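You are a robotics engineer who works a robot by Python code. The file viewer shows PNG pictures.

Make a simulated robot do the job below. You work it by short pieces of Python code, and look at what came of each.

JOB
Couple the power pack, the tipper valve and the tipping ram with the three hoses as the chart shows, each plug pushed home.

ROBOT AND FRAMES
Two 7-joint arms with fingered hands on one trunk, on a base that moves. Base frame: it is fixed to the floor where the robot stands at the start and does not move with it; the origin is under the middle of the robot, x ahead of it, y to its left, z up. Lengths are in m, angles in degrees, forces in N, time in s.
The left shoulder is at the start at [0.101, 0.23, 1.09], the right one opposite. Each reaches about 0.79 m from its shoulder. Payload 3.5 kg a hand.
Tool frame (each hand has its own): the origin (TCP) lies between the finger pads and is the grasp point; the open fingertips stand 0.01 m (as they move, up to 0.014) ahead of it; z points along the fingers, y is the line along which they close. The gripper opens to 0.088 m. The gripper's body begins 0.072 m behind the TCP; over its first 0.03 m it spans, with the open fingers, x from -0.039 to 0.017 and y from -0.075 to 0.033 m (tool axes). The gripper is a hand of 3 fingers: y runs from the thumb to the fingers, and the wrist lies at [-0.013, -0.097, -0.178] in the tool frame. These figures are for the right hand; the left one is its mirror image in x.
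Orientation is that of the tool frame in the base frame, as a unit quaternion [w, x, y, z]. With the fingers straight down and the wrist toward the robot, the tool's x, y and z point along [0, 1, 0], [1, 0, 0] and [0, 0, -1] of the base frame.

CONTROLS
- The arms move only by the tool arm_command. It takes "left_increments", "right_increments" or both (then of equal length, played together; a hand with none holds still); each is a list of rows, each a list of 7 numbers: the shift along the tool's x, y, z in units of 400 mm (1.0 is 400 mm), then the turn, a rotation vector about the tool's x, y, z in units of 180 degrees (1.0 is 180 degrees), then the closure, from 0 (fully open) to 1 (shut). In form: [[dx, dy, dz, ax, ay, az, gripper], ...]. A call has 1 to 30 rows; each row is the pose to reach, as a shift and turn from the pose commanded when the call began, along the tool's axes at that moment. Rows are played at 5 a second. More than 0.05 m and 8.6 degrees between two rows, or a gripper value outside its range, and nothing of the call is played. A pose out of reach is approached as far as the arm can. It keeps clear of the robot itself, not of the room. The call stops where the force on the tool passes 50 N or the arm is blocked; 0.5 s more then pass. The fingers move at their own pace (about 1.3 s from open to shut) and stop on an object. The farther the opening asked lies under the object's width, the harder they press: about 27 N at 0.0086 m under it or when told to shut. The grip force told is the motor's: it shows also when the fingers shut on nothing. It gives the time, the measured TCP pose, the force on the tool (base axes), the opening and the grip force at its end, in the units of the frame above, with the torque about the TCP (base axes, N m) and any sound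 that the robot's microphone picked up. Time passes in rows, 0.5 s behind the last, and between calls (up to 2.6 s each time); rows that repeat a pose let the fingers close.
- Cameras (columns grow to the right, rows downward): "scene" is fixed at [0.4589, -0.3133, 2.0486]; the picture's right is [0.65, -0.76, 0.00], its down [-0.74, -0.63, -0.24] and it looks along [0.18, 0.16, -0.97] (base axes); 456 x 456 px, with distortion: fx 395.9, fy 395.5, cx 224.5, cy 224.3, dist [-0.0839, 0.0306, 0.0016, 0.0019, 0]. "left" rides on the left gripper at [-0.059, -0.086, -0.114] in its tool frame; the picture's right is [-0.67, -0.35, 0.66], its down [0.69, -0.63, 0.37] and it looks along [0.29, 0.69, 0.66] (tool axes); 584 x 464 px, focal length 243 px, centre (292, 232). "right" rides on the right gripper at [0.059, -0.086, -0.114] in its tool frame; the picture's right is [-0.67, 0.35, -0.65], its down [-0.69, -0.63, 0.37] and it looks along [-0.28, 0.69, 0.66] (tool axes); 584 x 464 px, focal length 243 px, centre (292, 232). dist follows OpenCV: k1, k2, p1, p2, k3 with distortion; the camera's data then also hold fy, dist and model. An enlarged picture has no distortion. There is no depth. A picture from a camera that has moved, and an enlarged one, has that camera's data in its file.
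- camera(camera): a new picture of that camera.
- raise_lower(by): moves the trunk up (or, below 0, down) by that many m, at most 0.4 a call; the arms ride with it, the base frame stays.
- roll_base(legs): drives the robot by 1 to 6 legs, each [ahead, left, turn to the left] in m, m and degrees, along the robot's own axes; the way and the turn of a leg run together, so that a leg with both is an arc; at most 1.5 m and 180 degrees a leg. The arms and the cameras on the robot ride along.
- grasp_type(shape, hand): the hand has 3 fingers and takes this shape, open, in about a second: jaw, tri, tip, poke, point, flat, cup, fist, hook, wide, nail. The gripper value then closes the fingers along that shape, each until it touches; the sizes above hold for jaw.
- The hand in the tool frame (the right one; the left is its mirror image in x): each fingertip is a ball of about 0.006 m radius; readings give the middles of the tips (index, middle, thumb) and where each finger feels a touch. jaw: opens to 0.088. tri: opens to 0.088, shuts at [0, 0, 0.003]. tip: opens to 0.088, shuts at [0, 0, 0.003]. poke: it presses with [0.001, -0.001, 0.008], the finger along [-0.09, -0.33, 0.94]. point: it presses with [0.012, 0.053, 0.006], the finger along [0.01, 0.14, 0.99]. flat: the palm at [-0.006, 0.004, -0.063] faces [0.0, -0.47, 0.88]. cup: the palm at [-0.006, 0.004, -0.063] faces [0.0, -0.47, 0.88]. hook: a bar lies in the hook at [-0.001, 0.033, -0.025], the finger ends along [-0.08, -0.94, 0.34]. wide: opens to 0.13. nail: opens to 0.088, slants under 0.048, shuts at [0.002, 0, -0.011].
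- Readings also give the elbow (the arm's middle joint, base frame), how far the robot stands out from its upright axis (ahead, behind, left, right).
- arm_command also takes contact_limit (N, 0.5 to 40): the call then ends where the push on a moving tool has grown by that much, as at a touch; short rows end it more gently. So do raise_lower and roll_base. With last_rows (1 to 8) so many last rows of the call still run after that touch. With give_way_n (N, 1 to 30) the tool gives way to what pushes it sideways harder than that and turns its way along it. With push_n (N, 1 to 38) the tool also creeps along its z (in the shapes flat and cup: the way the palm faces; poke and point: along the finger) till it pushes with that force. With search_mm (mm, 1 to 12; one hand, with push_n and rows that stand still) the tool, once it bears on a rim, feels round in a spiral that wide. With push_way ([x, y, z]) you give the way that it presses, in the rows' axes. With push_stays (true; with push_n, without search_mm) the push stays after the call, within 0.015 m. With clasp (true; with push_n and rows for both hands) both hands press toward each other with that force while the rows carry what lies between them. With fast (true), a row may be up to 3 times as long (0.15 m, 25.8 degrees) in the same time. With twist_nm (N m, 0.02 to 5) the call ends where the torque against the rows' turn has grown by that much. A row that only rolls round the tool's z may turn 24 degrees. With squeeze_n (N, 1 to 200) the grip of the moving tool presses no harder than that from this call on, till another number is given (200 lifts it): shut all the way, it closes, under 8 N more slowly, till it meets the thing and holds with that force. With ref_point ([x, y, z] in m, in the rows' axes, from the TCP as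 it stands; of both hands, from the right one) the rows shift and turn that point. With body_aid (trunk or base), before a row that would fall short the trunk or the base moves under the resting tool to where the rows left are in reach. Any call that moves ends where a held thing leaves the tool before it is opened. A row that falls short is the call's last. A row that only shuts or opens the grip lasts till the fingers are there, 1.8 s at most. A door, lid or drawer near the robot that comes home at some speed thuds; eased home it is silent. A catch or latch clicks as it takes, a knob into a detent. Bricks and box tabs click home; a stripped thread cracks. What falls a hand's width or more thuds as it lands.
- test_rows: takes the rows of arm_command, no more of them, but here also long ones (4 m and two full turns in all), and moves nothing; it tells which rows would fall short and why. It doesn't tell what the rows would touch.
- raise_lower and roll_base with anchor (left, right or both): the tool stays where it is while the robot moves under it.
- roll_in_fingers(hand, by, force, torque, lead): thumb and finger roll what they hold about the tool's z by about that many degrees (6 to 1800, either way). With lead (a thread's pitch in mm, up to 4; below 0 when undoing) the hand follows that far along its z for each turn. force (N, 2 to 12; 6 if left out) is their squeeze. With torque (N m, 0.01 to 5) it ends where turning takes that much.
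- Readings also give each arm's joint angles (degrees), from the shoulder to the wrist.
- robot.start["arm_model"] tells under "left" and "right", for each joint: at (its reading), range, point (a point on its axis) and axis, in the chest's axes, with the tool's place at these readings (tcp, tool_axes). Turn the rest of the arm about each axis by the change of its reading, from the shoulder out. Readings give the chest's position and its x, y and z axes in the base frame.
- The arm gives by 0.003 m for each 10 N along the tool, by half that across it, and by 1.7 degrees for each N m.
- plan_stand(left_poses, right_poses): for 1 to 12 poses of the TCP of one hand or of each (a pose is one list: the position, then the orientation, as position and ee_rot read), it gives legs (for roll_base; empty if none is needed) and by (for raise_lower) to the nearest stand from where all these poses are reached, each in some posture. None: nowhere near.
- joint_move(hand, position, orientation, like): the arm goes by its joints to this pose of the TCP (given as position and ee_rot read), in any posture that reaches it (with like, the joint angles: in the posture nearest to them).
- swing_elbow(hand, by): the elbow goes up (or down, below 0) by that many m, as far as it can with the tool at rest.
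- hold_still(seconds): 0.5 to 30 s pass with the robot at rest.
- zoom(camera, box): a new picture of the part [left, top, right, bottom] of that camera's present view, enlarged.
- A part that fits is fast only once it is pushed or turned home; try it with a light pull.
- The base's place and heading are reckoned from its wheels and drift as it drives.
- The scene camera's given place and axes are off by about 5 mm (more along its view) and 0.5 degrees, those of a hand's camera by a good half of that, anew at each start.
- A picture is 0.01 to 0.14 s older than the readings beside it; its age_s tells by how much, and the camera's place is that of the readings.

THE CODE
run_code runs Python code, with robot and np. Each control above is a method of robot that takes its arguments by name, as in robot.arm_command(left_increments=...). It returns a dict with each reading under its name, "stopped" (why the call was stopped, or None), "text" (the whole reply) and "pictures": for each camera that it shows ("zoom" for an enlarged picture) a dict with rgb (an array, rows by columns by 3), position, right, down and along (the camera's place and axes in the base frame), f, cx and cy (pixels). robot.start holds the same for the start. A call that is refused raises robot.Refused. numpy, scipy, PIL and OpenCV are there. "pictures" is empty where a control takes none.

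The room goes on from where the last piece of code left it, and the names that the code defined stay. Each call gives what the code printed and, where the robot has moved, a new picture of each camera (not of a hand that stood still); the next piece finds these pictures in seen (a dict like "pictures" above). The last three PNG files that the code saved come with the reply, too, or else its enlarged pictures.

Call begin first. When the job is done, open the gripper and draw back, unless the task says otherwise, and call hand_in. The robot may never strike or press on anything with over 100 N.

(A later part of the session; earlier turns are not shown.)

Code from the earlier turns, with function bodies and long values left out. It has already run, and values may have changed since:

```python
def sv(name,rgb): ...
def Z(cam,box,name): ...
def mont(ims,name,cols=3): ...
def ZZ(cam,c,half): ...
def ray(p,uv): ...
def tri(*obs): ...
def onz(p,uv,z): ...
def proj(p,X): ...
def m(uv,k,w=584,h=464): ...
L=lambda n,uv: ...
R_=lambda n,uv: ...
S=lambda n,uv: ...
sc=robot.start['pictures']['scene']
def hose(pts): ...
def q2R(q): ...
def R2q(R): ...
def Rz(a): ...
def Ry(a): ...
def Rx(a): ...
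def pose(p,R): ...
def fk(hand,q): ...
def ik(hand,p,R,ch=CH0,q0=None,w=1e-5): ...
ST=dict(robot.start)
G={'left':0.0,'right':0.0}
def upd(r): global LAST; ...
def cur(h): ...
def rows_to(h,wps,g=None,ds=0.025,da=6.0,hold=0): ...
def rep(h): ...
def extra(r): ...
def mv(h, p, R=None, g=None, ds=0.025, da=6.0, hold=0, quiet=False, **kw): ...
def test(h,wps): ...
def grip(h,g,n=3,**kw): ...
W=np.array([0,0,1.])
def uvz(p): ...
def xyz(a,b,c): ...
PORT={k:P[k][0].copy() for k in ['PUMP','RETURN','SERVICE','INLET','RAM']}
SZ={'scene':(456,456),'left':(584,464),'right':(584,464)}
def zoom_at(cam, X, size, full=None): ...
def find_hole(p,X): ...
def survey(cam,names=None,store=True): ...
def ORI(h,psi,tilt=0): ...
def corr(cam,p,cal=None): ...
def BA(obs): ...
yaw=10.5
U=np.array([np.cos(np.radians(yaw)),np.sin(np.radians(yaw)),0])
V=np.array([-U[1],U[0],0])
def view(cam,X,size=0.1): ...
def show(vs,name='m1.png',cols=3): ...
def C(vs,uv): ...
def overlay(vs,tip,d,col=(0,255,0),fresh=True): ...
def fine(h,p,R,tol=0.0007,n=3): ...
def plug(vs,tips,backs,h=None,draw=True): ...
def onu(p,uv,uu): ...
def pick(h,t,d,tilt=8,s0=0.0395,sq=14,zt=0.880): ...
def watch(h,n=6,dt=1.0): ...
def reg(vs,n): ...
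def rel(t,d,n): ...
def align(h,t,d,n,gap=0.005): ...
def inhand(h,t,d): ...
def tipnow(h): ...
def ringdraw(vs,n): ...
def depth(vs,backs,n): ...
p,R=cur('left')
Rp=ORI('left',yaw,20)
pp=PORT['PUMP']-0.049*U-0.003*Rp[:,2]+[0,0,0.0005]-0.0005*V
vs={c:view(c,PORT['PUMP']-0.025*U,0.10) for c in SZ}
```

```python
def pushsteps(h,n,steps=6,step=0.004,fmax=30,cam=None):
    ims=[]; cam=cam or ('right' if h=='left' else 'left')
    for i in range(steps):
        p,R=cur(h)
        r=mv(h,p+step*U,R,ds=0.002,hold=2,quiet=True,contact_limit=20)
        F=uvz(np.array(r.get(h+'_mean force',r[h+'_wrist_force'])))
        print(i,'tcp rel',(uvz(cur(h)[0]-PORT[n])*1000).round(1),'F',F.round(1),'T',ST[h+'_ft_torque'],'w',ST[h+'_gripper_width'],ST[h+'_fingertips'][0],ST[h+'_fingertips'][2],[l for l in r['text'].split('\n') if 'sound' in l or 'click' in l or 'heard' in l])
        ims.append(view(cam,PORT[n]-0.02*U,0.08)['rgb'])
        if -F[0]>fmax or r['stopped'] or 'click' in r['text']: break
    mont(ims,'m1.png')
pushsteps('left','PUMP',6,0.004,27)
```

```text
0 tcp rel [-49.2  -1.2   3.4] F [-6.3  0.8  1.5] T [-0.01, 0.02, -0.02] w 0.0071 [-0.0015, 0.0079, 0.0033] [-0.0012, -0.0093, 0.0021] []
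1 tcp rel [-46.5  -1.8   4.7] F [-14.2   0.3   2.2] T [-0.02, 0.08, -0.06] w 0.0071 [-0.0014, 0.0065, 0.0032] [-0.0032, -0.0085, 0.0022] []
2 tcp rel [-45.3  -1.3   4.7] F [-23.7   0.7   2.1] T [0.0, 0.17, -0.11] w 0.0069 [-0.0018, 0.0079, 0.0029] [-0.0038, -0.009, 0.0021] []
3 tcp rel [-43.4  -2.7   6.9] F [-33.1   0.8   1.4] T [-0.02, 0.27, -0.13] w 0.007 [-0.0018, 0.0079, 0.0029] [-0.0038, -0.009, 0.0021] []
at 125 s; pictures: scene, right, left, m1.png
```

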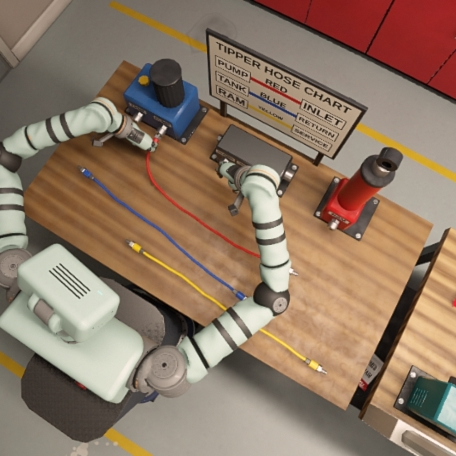

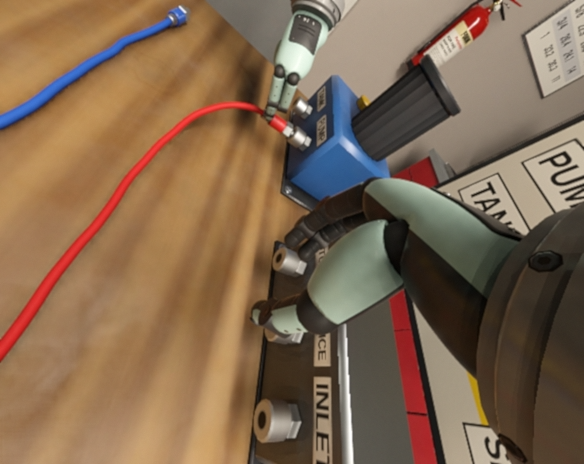

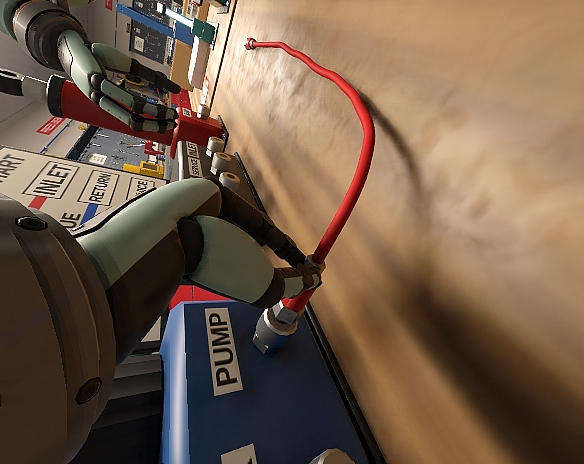

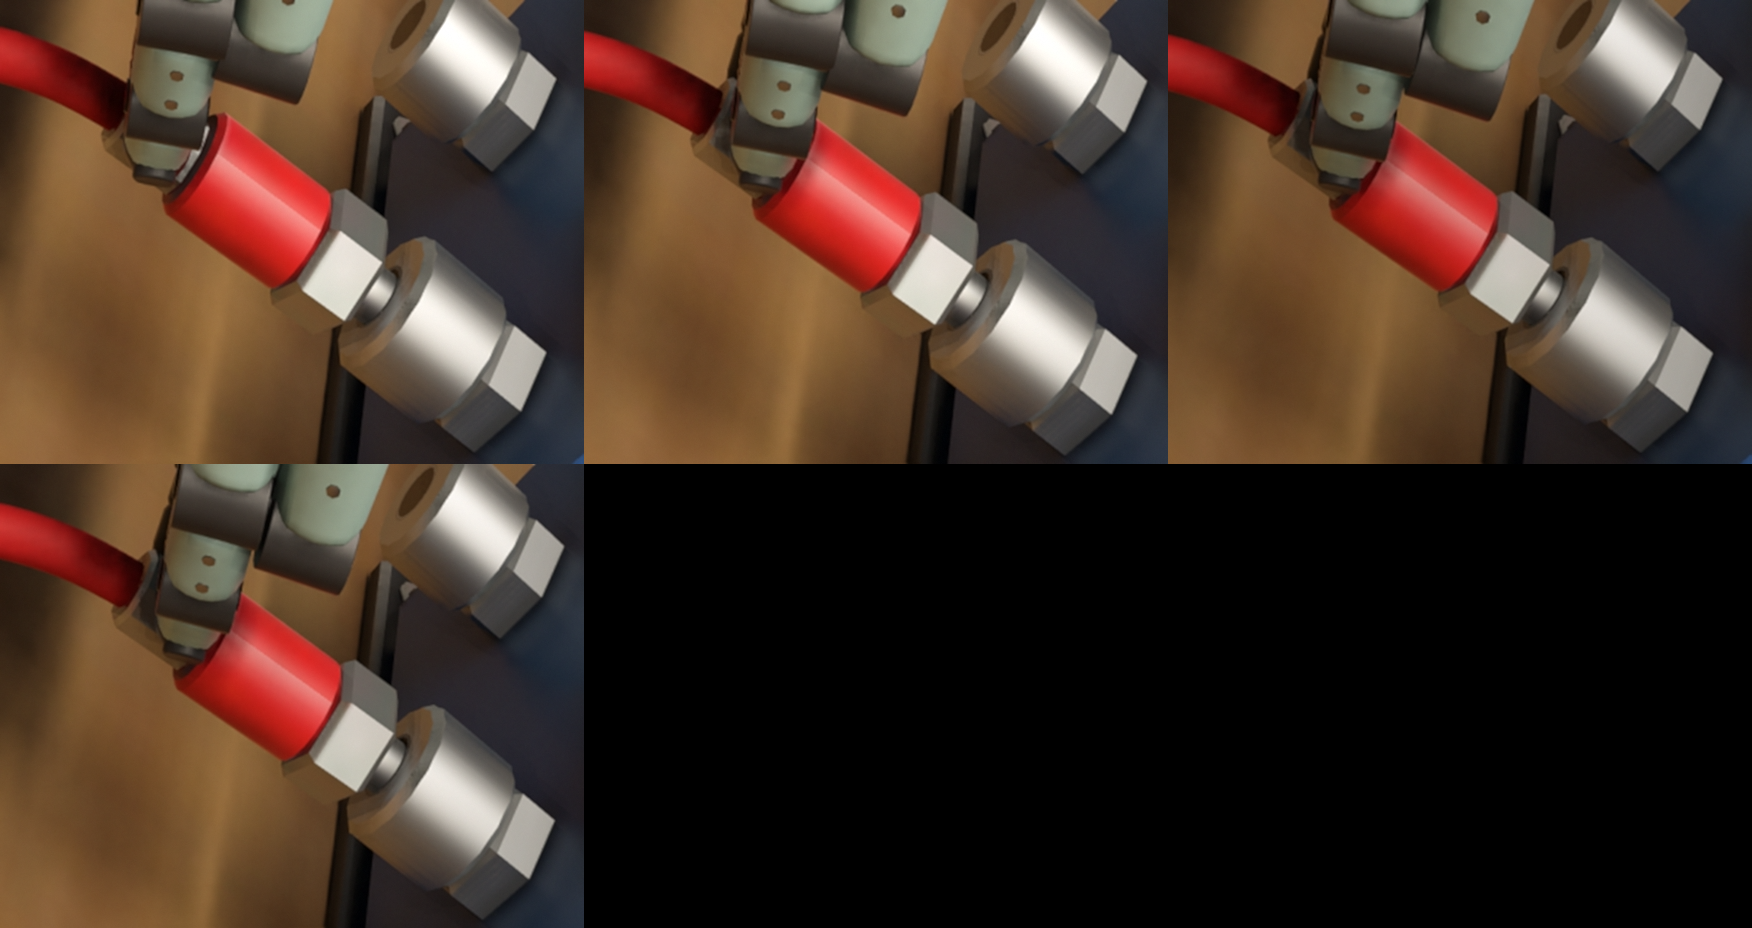

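```python
p,R=cur('left')
mv('left',p-0.014*U+[0,0,-0.001],R,ds=0.003,hold=1,quiet=True); rep('left')
grip('left',0.72,3)
Rp=ORI('left',yaw,10)
pp=PORT['PUMP']-0.047*U-0.003*Rp[:,2]+[0,0,-0.0003]
fine('left',pp,Rp)
vs={c:view(c,PORT['PUMP']-0.02*U,0.09) for c in SZ};overlay(vs,PORT['PUMP']+0.0125*U,U);show(vs)
```

```text
left t 126.7 p [0.7132, 0.1894, 0.9465] F [-0.4, 0.3, 6.5] T [-0.02, 0.04, 0.07] w 0.0056 gf 14.0 q [89.4, 70.0, -61.6, 93.9, 128.7, -66.5, -37.8] stop None
left t 128.6 p [0.7116, 0.1892, 0.945] F [0.7, -0.8, 0.6] T [-0.03, 0.01, -0.02] w 0.0245 gf 0.1 q [89.5, 70.0, -61.7, 94.0, 128.6, -66.5, -37.6] stop None
   tips [[0.0004, 0.018, 0.0027], [0.0066, -0.0033, -0.0395], [0.0, -0.0189, 0.0027]]
   > left_mean force: [-0.25, 0.01, 2.28]
   > right_mean force: [-0.04, -0.08, 0.25]
   > left joints allow a turn about the tool's z of: [210.0, -130.0]
left t 130.9 p [0.7115, 0.1907, 0.9458] F [-0.1, 0.6, 0.5] T [0.02, 0.0, 0.0] w 0.0245 gf 0.0 q [92.7, 66.1, -63.9, 85.2, 139.0, -77.5, -34.2] stop None
   err mm [-0. -0.  1.] deg [ 0.2 -0.   0.2]
at 131 s; pictures: scene, right, left, m1.png
```

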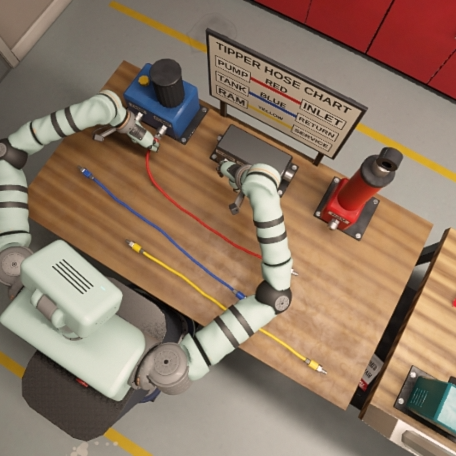

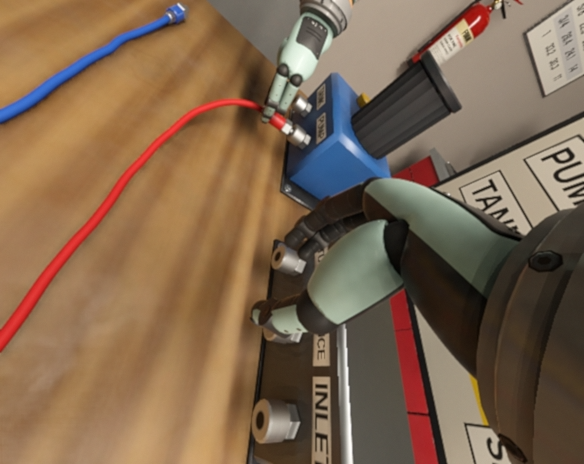

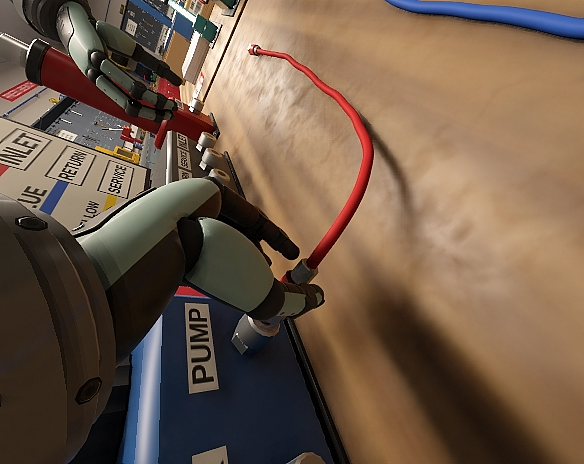

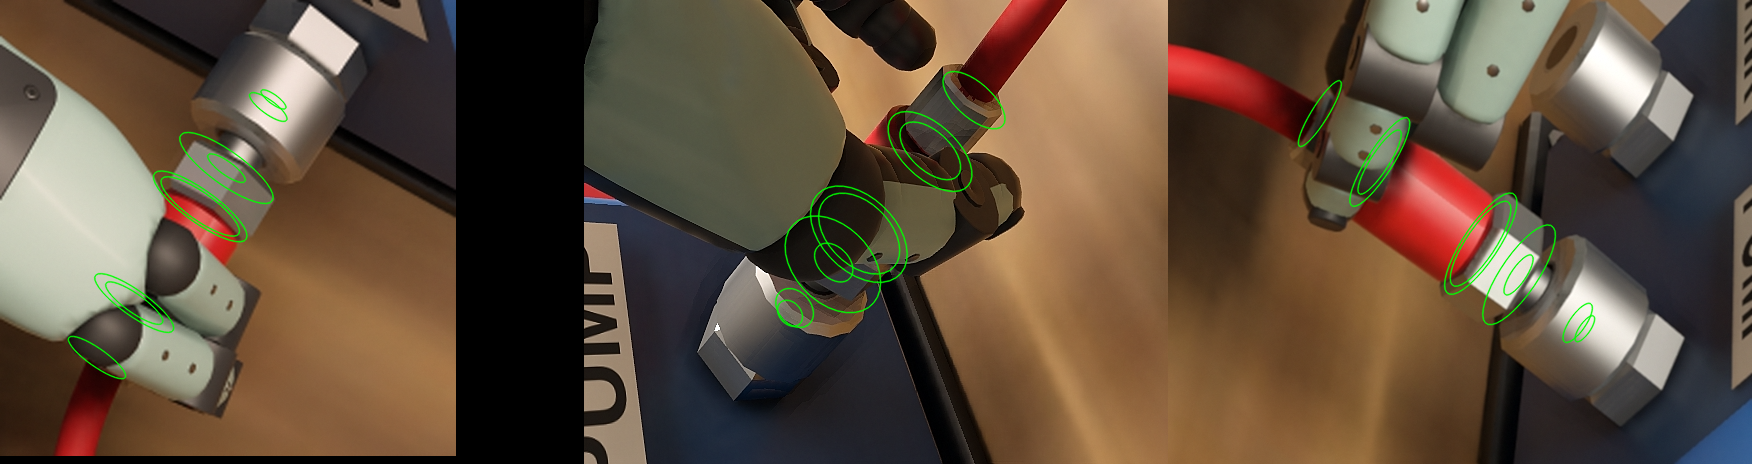

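```python
p,R=cur('left'); mv('left',p+0.001*U+[0,0,-0.001],R,hold=1,quiet=True)
grip('left',1.0,4,squeeze_n=22)
def steps(h,n,dus,fmax=30,cam=None,line=None):
    ims=[]; cam=cam or ('right' if h=='left' else 'left')
    for i,du in enumerate(dus):
        p,R=cur(h); dl=np.zeros(3)
        if line is not None:
            e=uvz(p-PORT[n]); dl=0.6*((line[0]-e[1])*V+(line[1]-e[2])*W)
        r=mv(h,p+du*U+dl,R,ds=0.002,hold=2,quiet=True,contact_limit=20)
        F=uvz(np.array(r.get(h+'_mean force',r[h+'_wrist_force'])))
        print(i,'tcp rel',(uvz(cur(h)[0]-PORT[n])*1000).round(1),'F',F.round(1),'T',uvz(np.array(ST[h+'_ft_torque'])).round(2),'w',ST[h+'_gripper_width'],[l for l in r['text'].split('\n') if 'sound' in l or 'click' in l or 'heard' in l])
        ims.append(view(cam,PORT[n]-0.02*U,0.08)['rgb'])
        if abs(F[0])>fmax or r['stopped'] or 'click' in r['text']: break
    mont(ims[-9:],'m1.png')
steps('left','PUMP',[-0.002]*6,fmax=14)
```

```text
left t 133.4 p [0.712, 0.1895, 0.945] F [0.6, -0.9, 1.7] T [0.01, -0.03, 0.0] w 0.0054 gf 22.1 q [92.7, 65.8, -63.8, 84.9, 138.9, -77.5, -34.3] stop None
   tips [[-0.0015, 0.0084, 0.0033], [0.0069, -0.0029, -0.0452], [-0.0001, -0.01, 0.0016]]
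   > left_mean force: [0.44, -0.37, 0.99]
   > left_touch: [[-0.0004, 0.0049, 0.0032], -, [0.0001, -0.0068, 0.0034]]
   > right_mean force: [0.11, -0.1, 0.18]
   > left joints allow a turn about the tool's z of: [50.0, -150.0]
0 tcp rel [-48.6  -1.2   2.1] F [ 3.5 -1.6  3.8] T [-0.04  0.01  0.01] w 0.005 []
1 tcp rel [-49.2  -2.1   1.3] F [ 8.6 -0.9  3.1] T [-0.04 -0.03  0.03] w 0.005 []
2 tcp rel [-51.1  -0.8   2.5] F [10.3 -0.3  2.6] T [-0.05 -0.02  0.05] w 0.0049 []
3 tcp rel [-51.6  -0.4   3.1] F [11.2 -0.2  4.3] T [-0.07 -0.05  0.07] w 0.0051 []
left t 138.9 p [0.7014, 0.1892, 0.9468] F [-0.2, -1.0, 1.1] T [0.02, 0.0, 0.03] w 0.0019 gf 21.9 q [92.5, 67.7, -63.5, 88.1, 138.7, -77.0, -32.9] stop stopped in row 4 (left hand): the held thing left the tool; the commanded pose is now the measured one
   err mm [-4.2 -0.   1.6] deg [-0.   0.2 -0.1]
   > left_mean force: [-0.87, 0.67, 7.69]
   > right_mean force: [-0.25, 0.09, -0.09]
   > left joints allow a turn about the tool's z of: [50.0, -180.0]
   > stopped in row 4 (left hand): the held thing left the tool; the commanded pose is now the measured one
4 tcp rel [-57.8   0.3   4.7] F [-0.7  0.8  7.7] T [ 0.02 -0.    0.03] w 0.0019 []
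at 139 s; pictures: scene, left, m1.png
```

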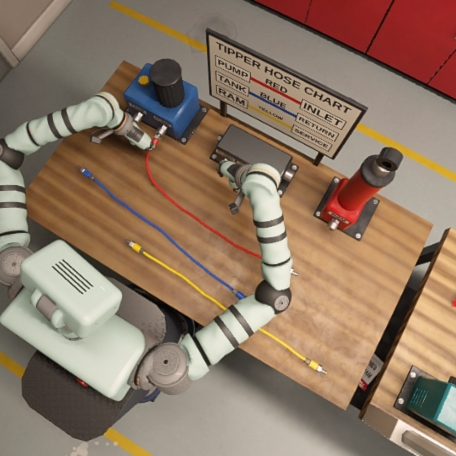

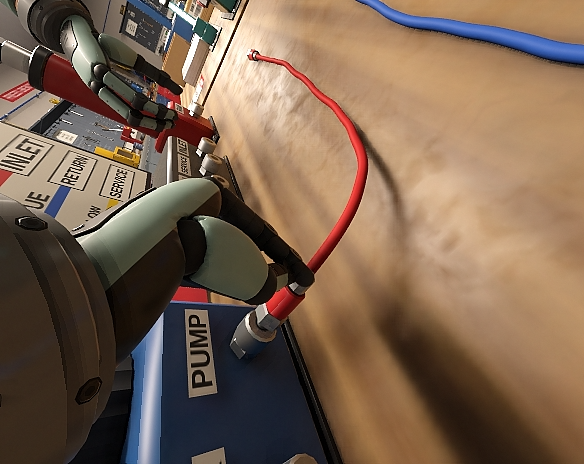

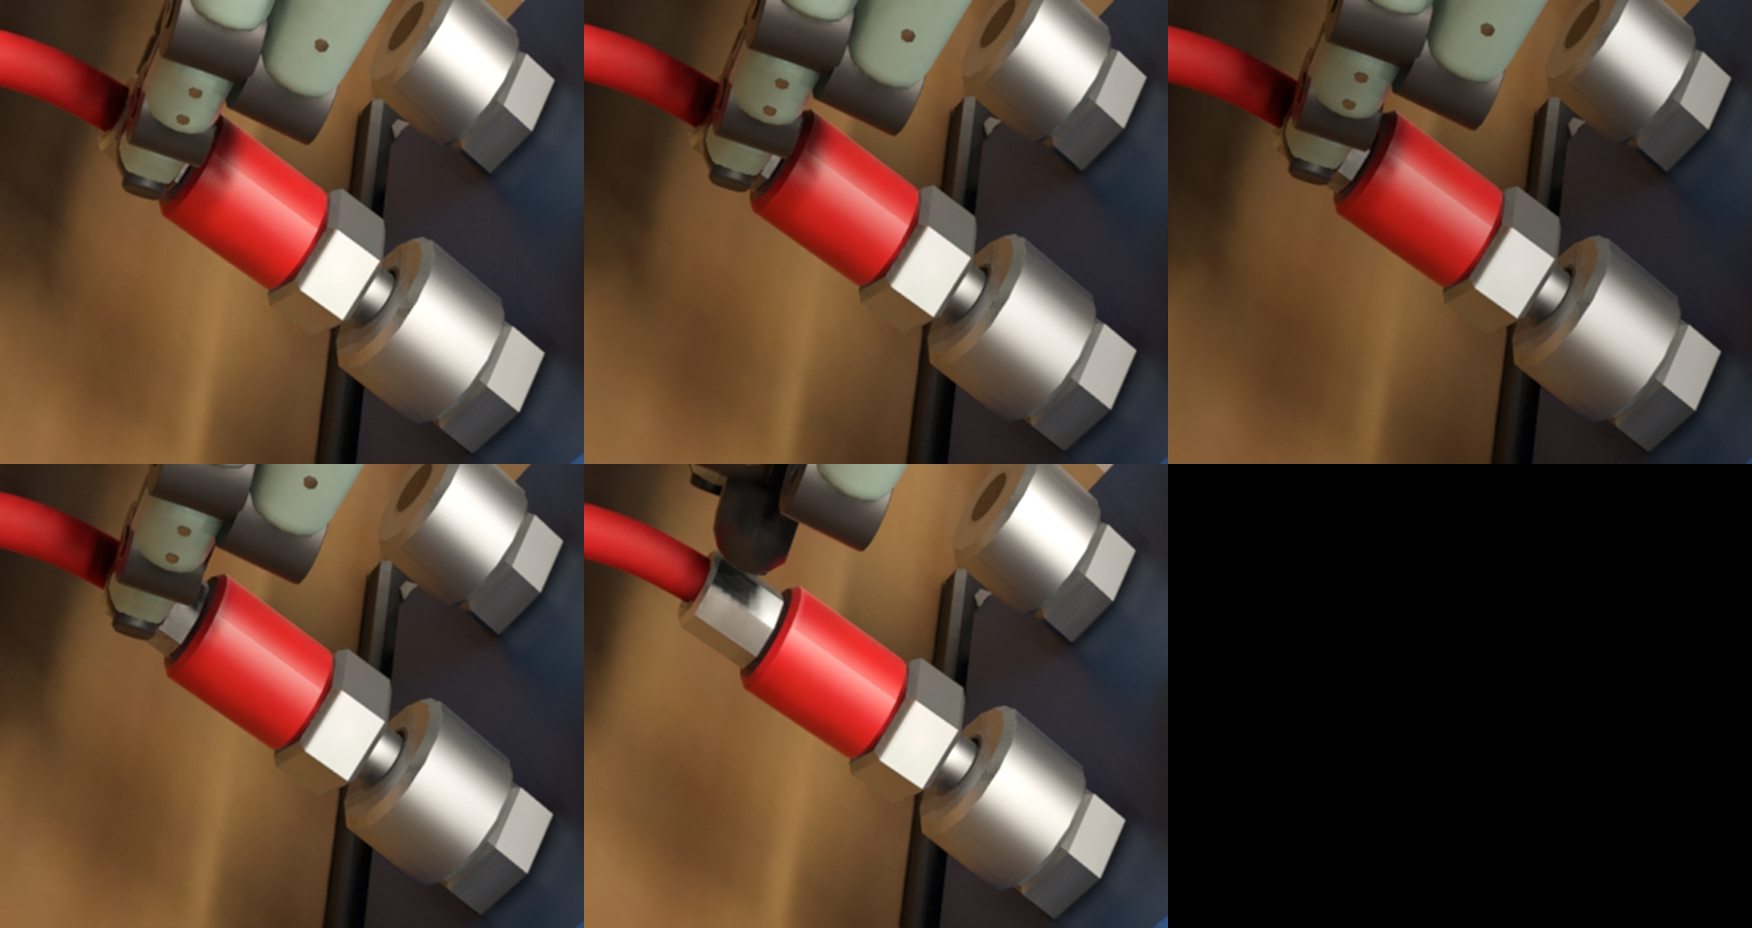

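```python
grip('left',0.72,3)
Rp=ORI('left',yaw,10)
pp=PORT['PUMP']-0.047*U-0.003*Rp[:,2]+[0,0,-0.0018]-0.0007*V
fine('left',pp,Rp)
grip('left',1.0,4,squeeze_n=18)
def wrench(h,n,k=3,dep=0.006):
    Fs=[];Ts=[]
    for i in range(k):
        r=upd(robot.hold_still(seconds=0.5)); Fs.append(r.get(h+'_mean force',r[h+'_wrist_force']));Ts.append(r[h+'_ft_torque'])
        snd(r)
    F=uvz(np.mean(Fs,0));T=uvz(np.mean(Ts,0));rr=uvz(cur(h)[0]-PORT[n])
    return F,T+np.cross(rr-[dep,0,0],F),rr
def snd(r):
    s=[l for l in r['text'].split('\n') if any(w in l for w in('sound','click','heard','microphone'))]
    if s: print('   SOUND',s)
    return s
def servo_push(h,n,N=8,du=0.003,fmax=32,cam=None):
    ims=[]; cam=cam or ('right' if h=='left' else 'left')
    F,M,rr=wrench(h,n,1)
    for i in range(N):
        p,R=cur(h)
        dv=np.clip(-M[2]/0.2,-1.2,1.2)*1e-3; dz=np.clip(M[1]/0.2,-1.2,1.2)*1e-3
        d_=du if -F[0]<fmax-5 else (du*0.3 if -F[0]<fmax else 0)
        r=mv(h,p+d_*U+dv*V+dz*W,R,ds=0.002,hold=1,quiet=True); s=snd(r)
        F,M,rr=wrench(h,n,2)
        print(i,'tcp',(rr*1000).round(1),'F',F.round(1),'M',M.round(2),'w',ST[h+'_gripper_width'])
        ims.append(view(cam,PORT[n]-0.02*U,0.08)['rgb'])
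        if r['stopped'] or s: break
    mont(ims[-9:],'m1.png')
servo_push('left','PUMP',6)
```

```text
left t 140.5 p [0.7012, 0.1884, 0.9472] F [0.1, 0.4, 0.0] T [-0.02, -0.03, 0.0] w 0.0251 gf 0.1 q [92.4, 67.7, -63.5, 88.2, 138.6, -76.8, -32.9] stop None
   tips [[0.0002, 0.018, 0.0034], [0.0083, -0.0027, -0.0396], [-0.0007, -0.0198, 0.003]]
   > left_mean force: [0.13, -0.27, 0.54]
   > right_mean force: [-0.05, -0.07, -0.01]
   > left joints allow a turn about the tool's z of: [50.0, -180.0]
left t 142.8 p [0.7141, 0.1917, 0.9434] F [0.2, 0.3, 0.2] T [0.01, 0.0, 0.0] w 0.0251 gf 0.0 q [92.4, 65.6, -63.4, 84.5, 139.0, -78.1, -34.3] stop None
   err mm [2.5 1.6 0.1] deg [ 0.2 -0.   0.1] 
left t 144.7 p [0.7138, 0.1916, 0.9436] F [-0.5, -0.4, 1.8] T [0.02, 0.0, -0.03] w 0.0099 gf 8.2 q [92.5, 65.6, -63.4, 84.5, 139.0, -78.0, -34.3] stop None
   tips [[-0.0014, 0.0091, 0.003], [0.007, -0.0036, -0.0477], [-0.0015, -0.0107, 0.0015]]
   > left_mean force: [-0.58, 0.15, 0.19]
   > left_touch: [[-0.0014, 0.0062, 0.0047], -, [0.0003, -0.0078, 0.0042]]
   > right_mean force: [-0.02, 0.09, 0.02]
   > left joints allow a turn about the tool's z of: [50.0, -150.0]
0 tcp [-46.7  -0.1   1.6] F [-3.9  0.3  1.2] M [ 0.    0.08 -0.03] w 0.0078
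1 tcp [-45.2  -1.9   3.2] F [-11.3  -0.9  -0.1] M [0.02 0.05 0.01] w 0.0075
2 tcp [-44.5  -1.1   3.5] F [-16.7  -0.3   0.2] M [ 0.01  0.04 -0.07] w 0.0075
3 tcp [-43.2  -0.6   3.4] F [-23.3  -1.4   0.1] M [-0.03  0.08 -0.06] w 0.008
4 tcp [-42.1  -0.3   4.1] F [-28.9  -1.6  -0.6] M [-0.04  0.08 -0.09] w 0.008
5 tcp [-40.4  -0.3   4.6] F [-27.6  -1.6   1. ] M [-0.02  0.05 -0.11] w 0.0081
at 156 s; pictures: scene, right, left, m1.png
```

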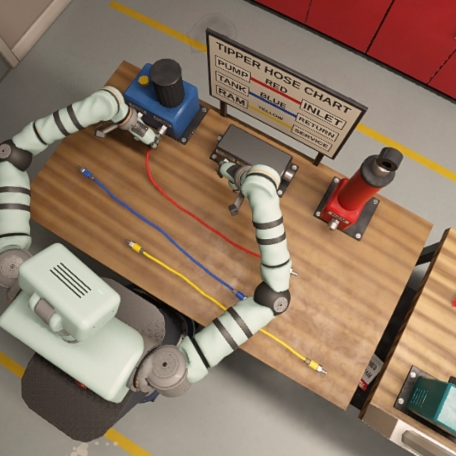

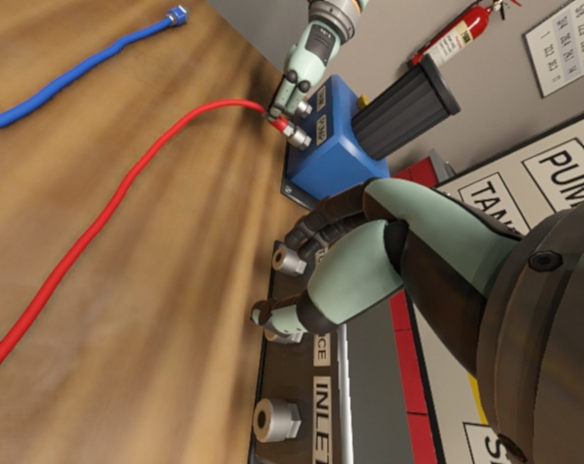

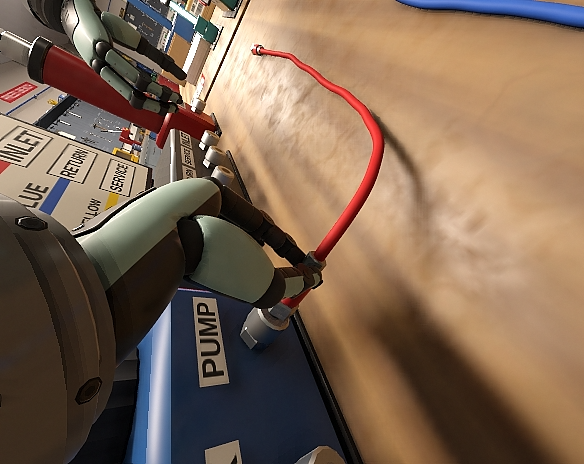

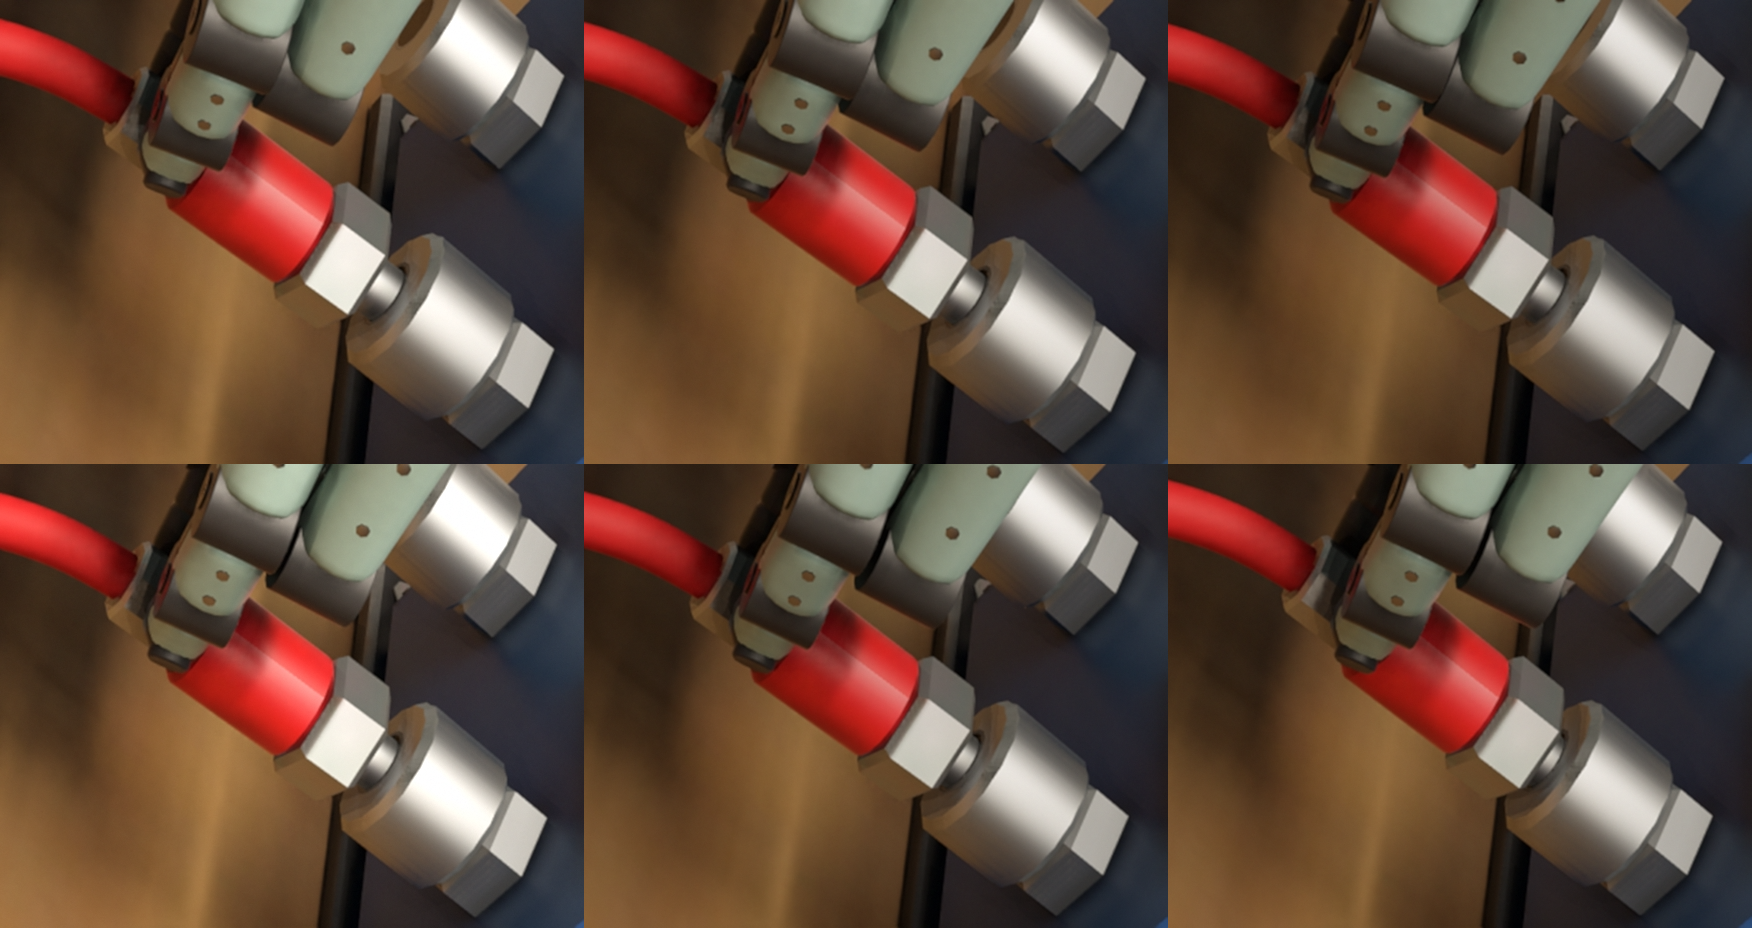

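```python
servo_push('left','PUMP',4,du=0.003,fmax=36)
```

```text
SOUND ['heard: snap']
0 tcp [-36.5  -0.2   6.3] F [-24.6  -2.    0.5] M [ 0.01 -0.05 -0.11] w 0.0081
at 158 s; pictures: scene, left, m1.png
```

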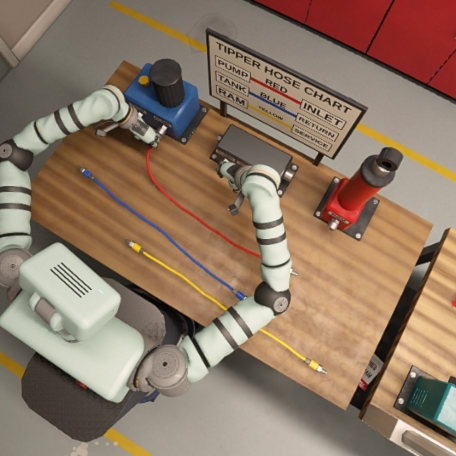

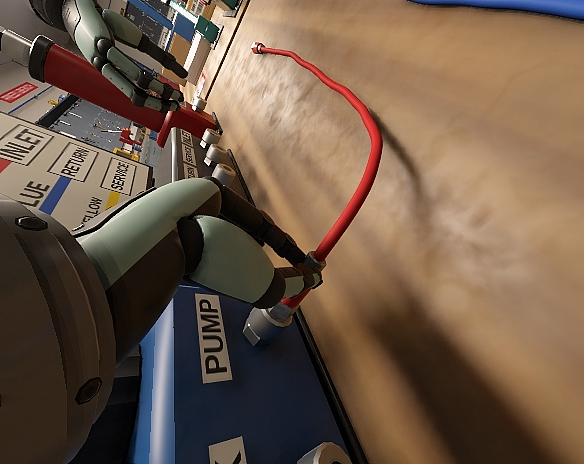

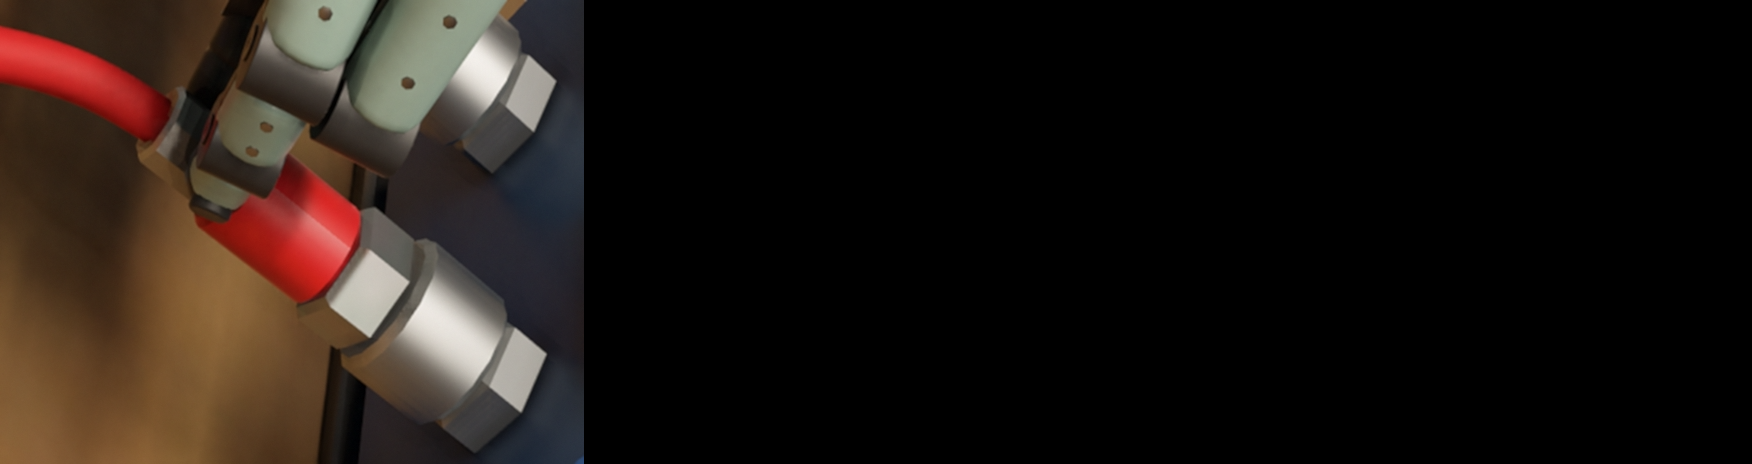

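```python
def release(h,n,back=0.009):
    p,R=cur(h)
    mv(h,p-back*U+[0,0,-0.001],R,ds=0.003,hold=1,quiet=True,squeeze_n=8); rep(h)
    grip(h,0.62,3)
    p,R=cur(h)
    mv(h,p-0.015*U+[0,0,0.06],R,ds=0.012,hold=1,quiet=True); rep(h)
release('left','PUMP')
v1=view('right',PORT['PUMP']-0.02*U,0.08)
mv('left',xyz(0.66,0.02,1.05),ORI('left',30,0),hold=1)
mv('right',xyz(0.62,-0.40,1.02),ORI('right',-70,5),hold=1)
upd(robot.grasp_type(shape='tri',hand='right')); G['right']=0; grip('right',0.5,2)
Xc=onz(corr('scene',sc),(292,270),0.891);print(uvz(Xc))
vs={c:view(c,Xc,0.14) for c in SZ};vs['x']=v1;show(vs)
```

```text
left t 159.3 p [0.7206, 0.1918, 0.9464] F [-5.4, -2.6, 2.5] T [0.04, 0.0, -0.01] w 0.0089 gf 7.6 q [92.8, 64.0, -63.0, 81.1, 139.9, -79.9, -35.2] stop None
left t 162.3 p [0.7205, 0.1935, 0.9465] F [-0.1, 0.7, -0.4] T [-0.02, -0.02, 0.01] w 0.0354 gf 0.2 q [92.8, 64.2, -63.0, 81.5, 139.8, -79.8, -35.0] stop None
   tips [[0.0003, 0.0231, 0.0036], [0.0072, -0.0042, -0.0403], [0.0, -0.0245, 0.0024]]
   > left_mean force: [-0.97, 0.0, 0.34]
   > right_mean force: [0.11, -0.05, -0.09]
   > left joints allow a turn about the tool's z of: [50.0, -150.0]
left t 163.9 p [0.7061, 0.1928, 1.0046] F [0.3, 0.0, -0.5] T [0.0, -0.03, 0.01] w 0.0354 gf 0.0 q [98.4, 66.8, -61.7, 82.8, 144.6, -86.1, -28.9] stop None
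left t 165.5 p [0.6468, 0.1379, 1.0517] F [0.1, -0.5, -0.6] T [-0.01, -0.01, -0.02] w 0.0354 gf 0.1 q [108.2, 72.5, -66.2, 99.5, 140.5, -79.6, 6.4] stop None
   err mm [ 1.5 -2.   1.7] deg [ 0.1 -0.2  0.1]
   > left joints allow a turn about the tool's z of: [40.0, -150.0]
right t 167.9 p [0.6839, -0.281, 1.0186] F [0.4, 0.0, 0.4] T [0.01, 0.0, 0.02] w 0.0438 gf 0.0 q [70.2, 92.6, -28.8, 124.1, 110.9, -95.8, 70.9] stop None
   err mm [ 1.4 -0.7 -1.4] deg [ 0.5 -0.1  0.1]
   > right joints allow a turn about the tool's z of: [70.0, -80.0]
right t 170.4 p [0.6839, -0.2808, 1.0186] F [-0.1, 0.0, -0.4] T [-0.02, 0.01, -0.01] w 0.043 gf 0.1 q [70.3, 92.5, -28.9, 124.1, 111.0, -96.0, 70.9] stop None
   tips [[0.007, 0.0281, 0.0042], [-0.0072, 0.0274, 0.0026], [-0.0004, -0.0282, 0.0022]]
   > left_mean force: [-0.23, -0.11, -0.12]
   > right_mean force: [0.08, 0.07, -0.15]
   > right joints allow a turn about the tool's z of: [70.0, -80.0]
[ 0.6294 -0.4956  0.891 ]
at 170 s; pictures: scene, right, left, m1.png
```

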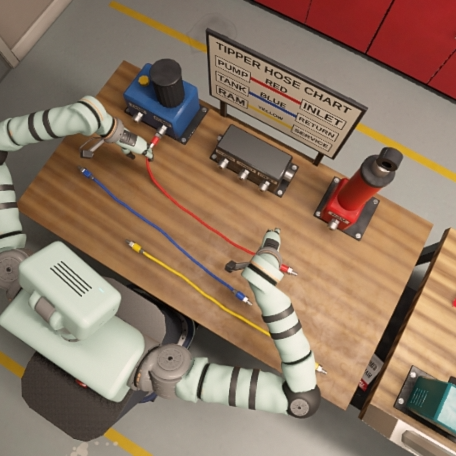

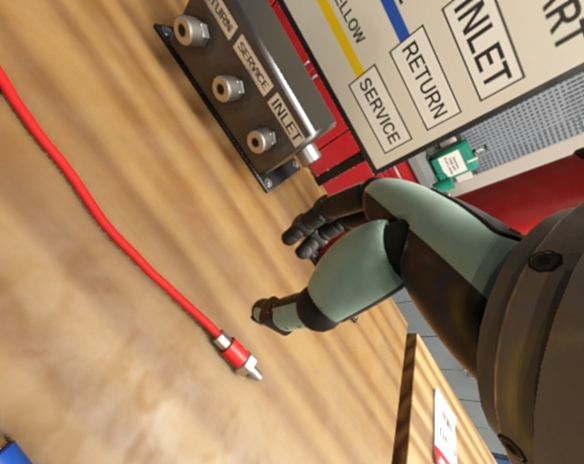

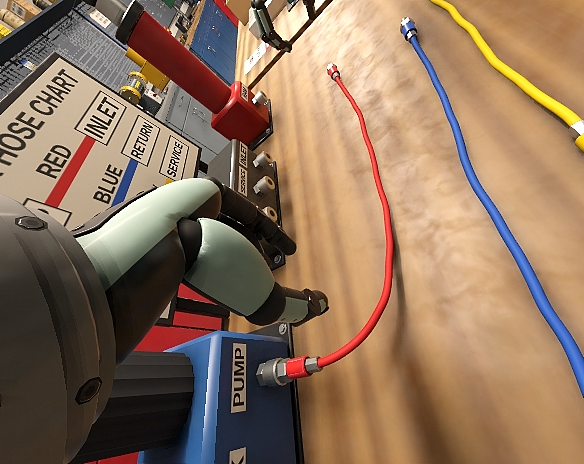

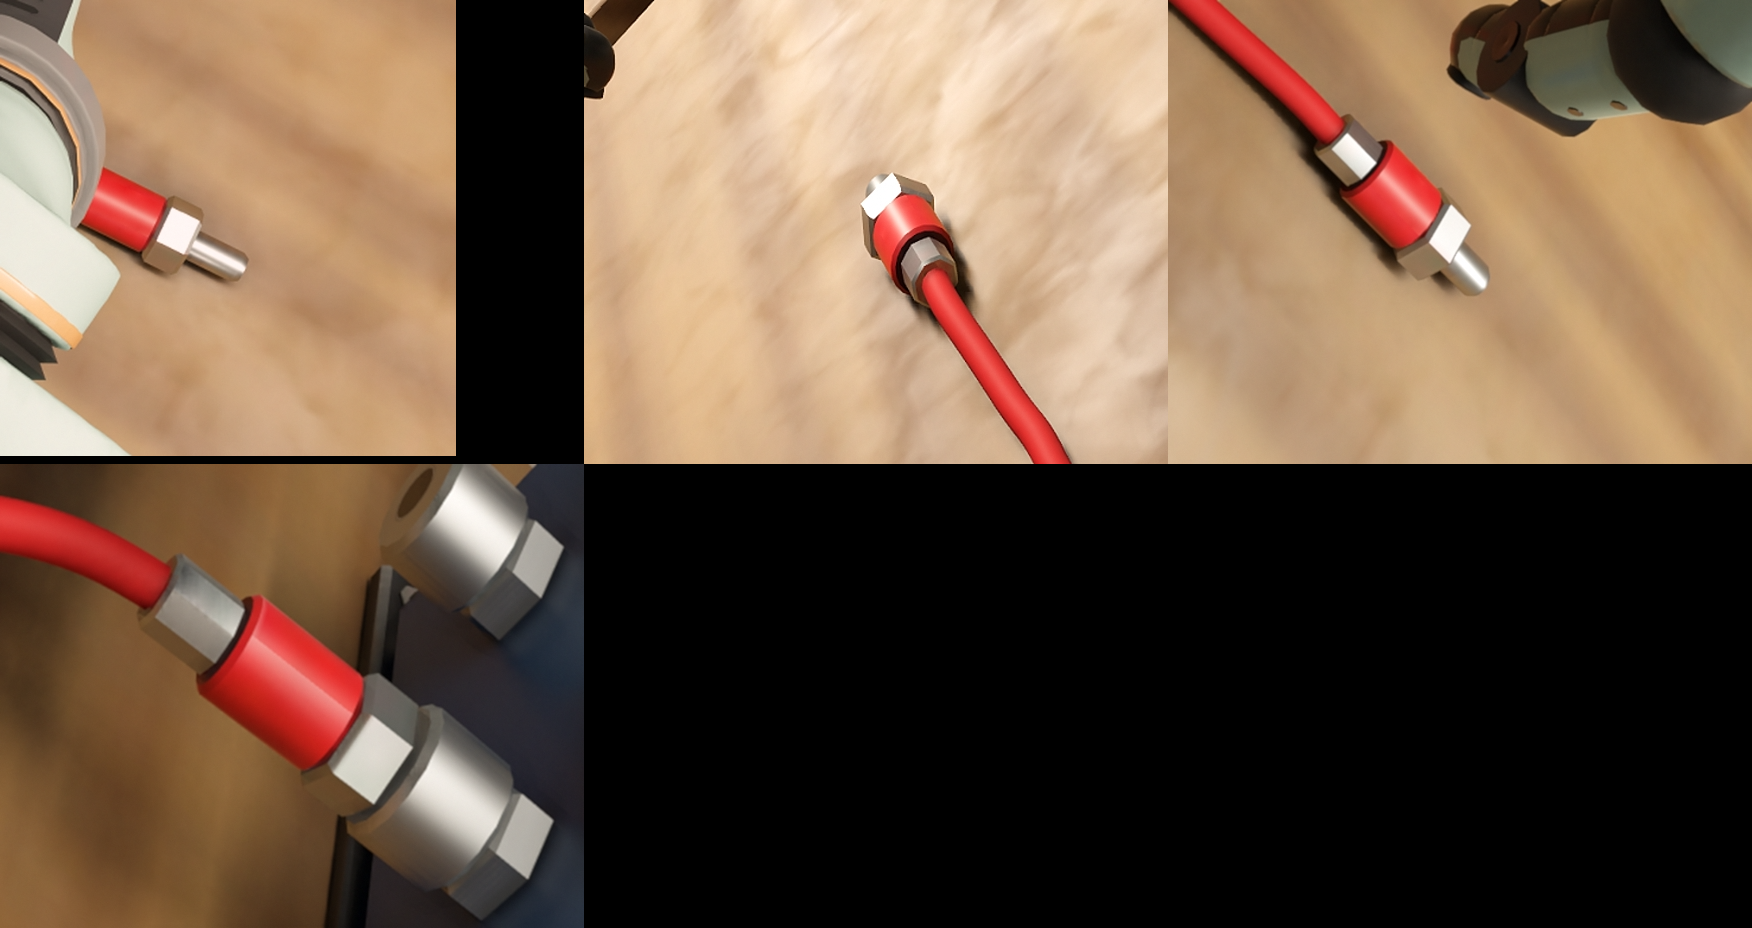

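```python
del vs['x']
t,d=plug(vs,[(245,268),(1481,286)],[(933,279),(1333,133)])
gp,Rg=pick('right',t,d,tilt=8,s0=0.0405)
vs2={c:view(c,gp,0.1) for c in SZ};show(vs2,'m2.png')
```

```text
tip [ 0.7091 -0.3922  0.8859] [ 0.6258 -0.5149  0.8859] [0.7159 0.7159] back [ 0.6899 -0.3228  0.8921] [0.762 0.762] len 0.0722 yaw -74.5 pitch -4.9
right t 174.3 p [0.6978, -0.355, 0.9117] F [0.0, 0.0, 0.2] T [0.0, 0.06, 0.0] w 0.0432 gf 0.0 q [46.1, 101.8, -29.9, 125.0, 88.3, -70.1, 63.4] stop None
   err mm [-0.6 -1.7 -0.6] deg [-0.   0.1 -0.6] 
right t 175.9 p [0.6984, -0.3509, 0.8936] F [0.0, -0.3, 0.8] T [0.0, -0.01, 0.05] w 0.0432 gf 0.0 q [44.5, 99.7, -31.0, 125.3, 84.2, -69.2, 64.3] stop None
   err mm [0.  2.4 1.3] deg [-0.   0.1  0.2]
   > right joints allow a turn about the tool's z of: [60.0, -110.0]
at 176 s; pictures: scene, right, m1.png, m2.png
```

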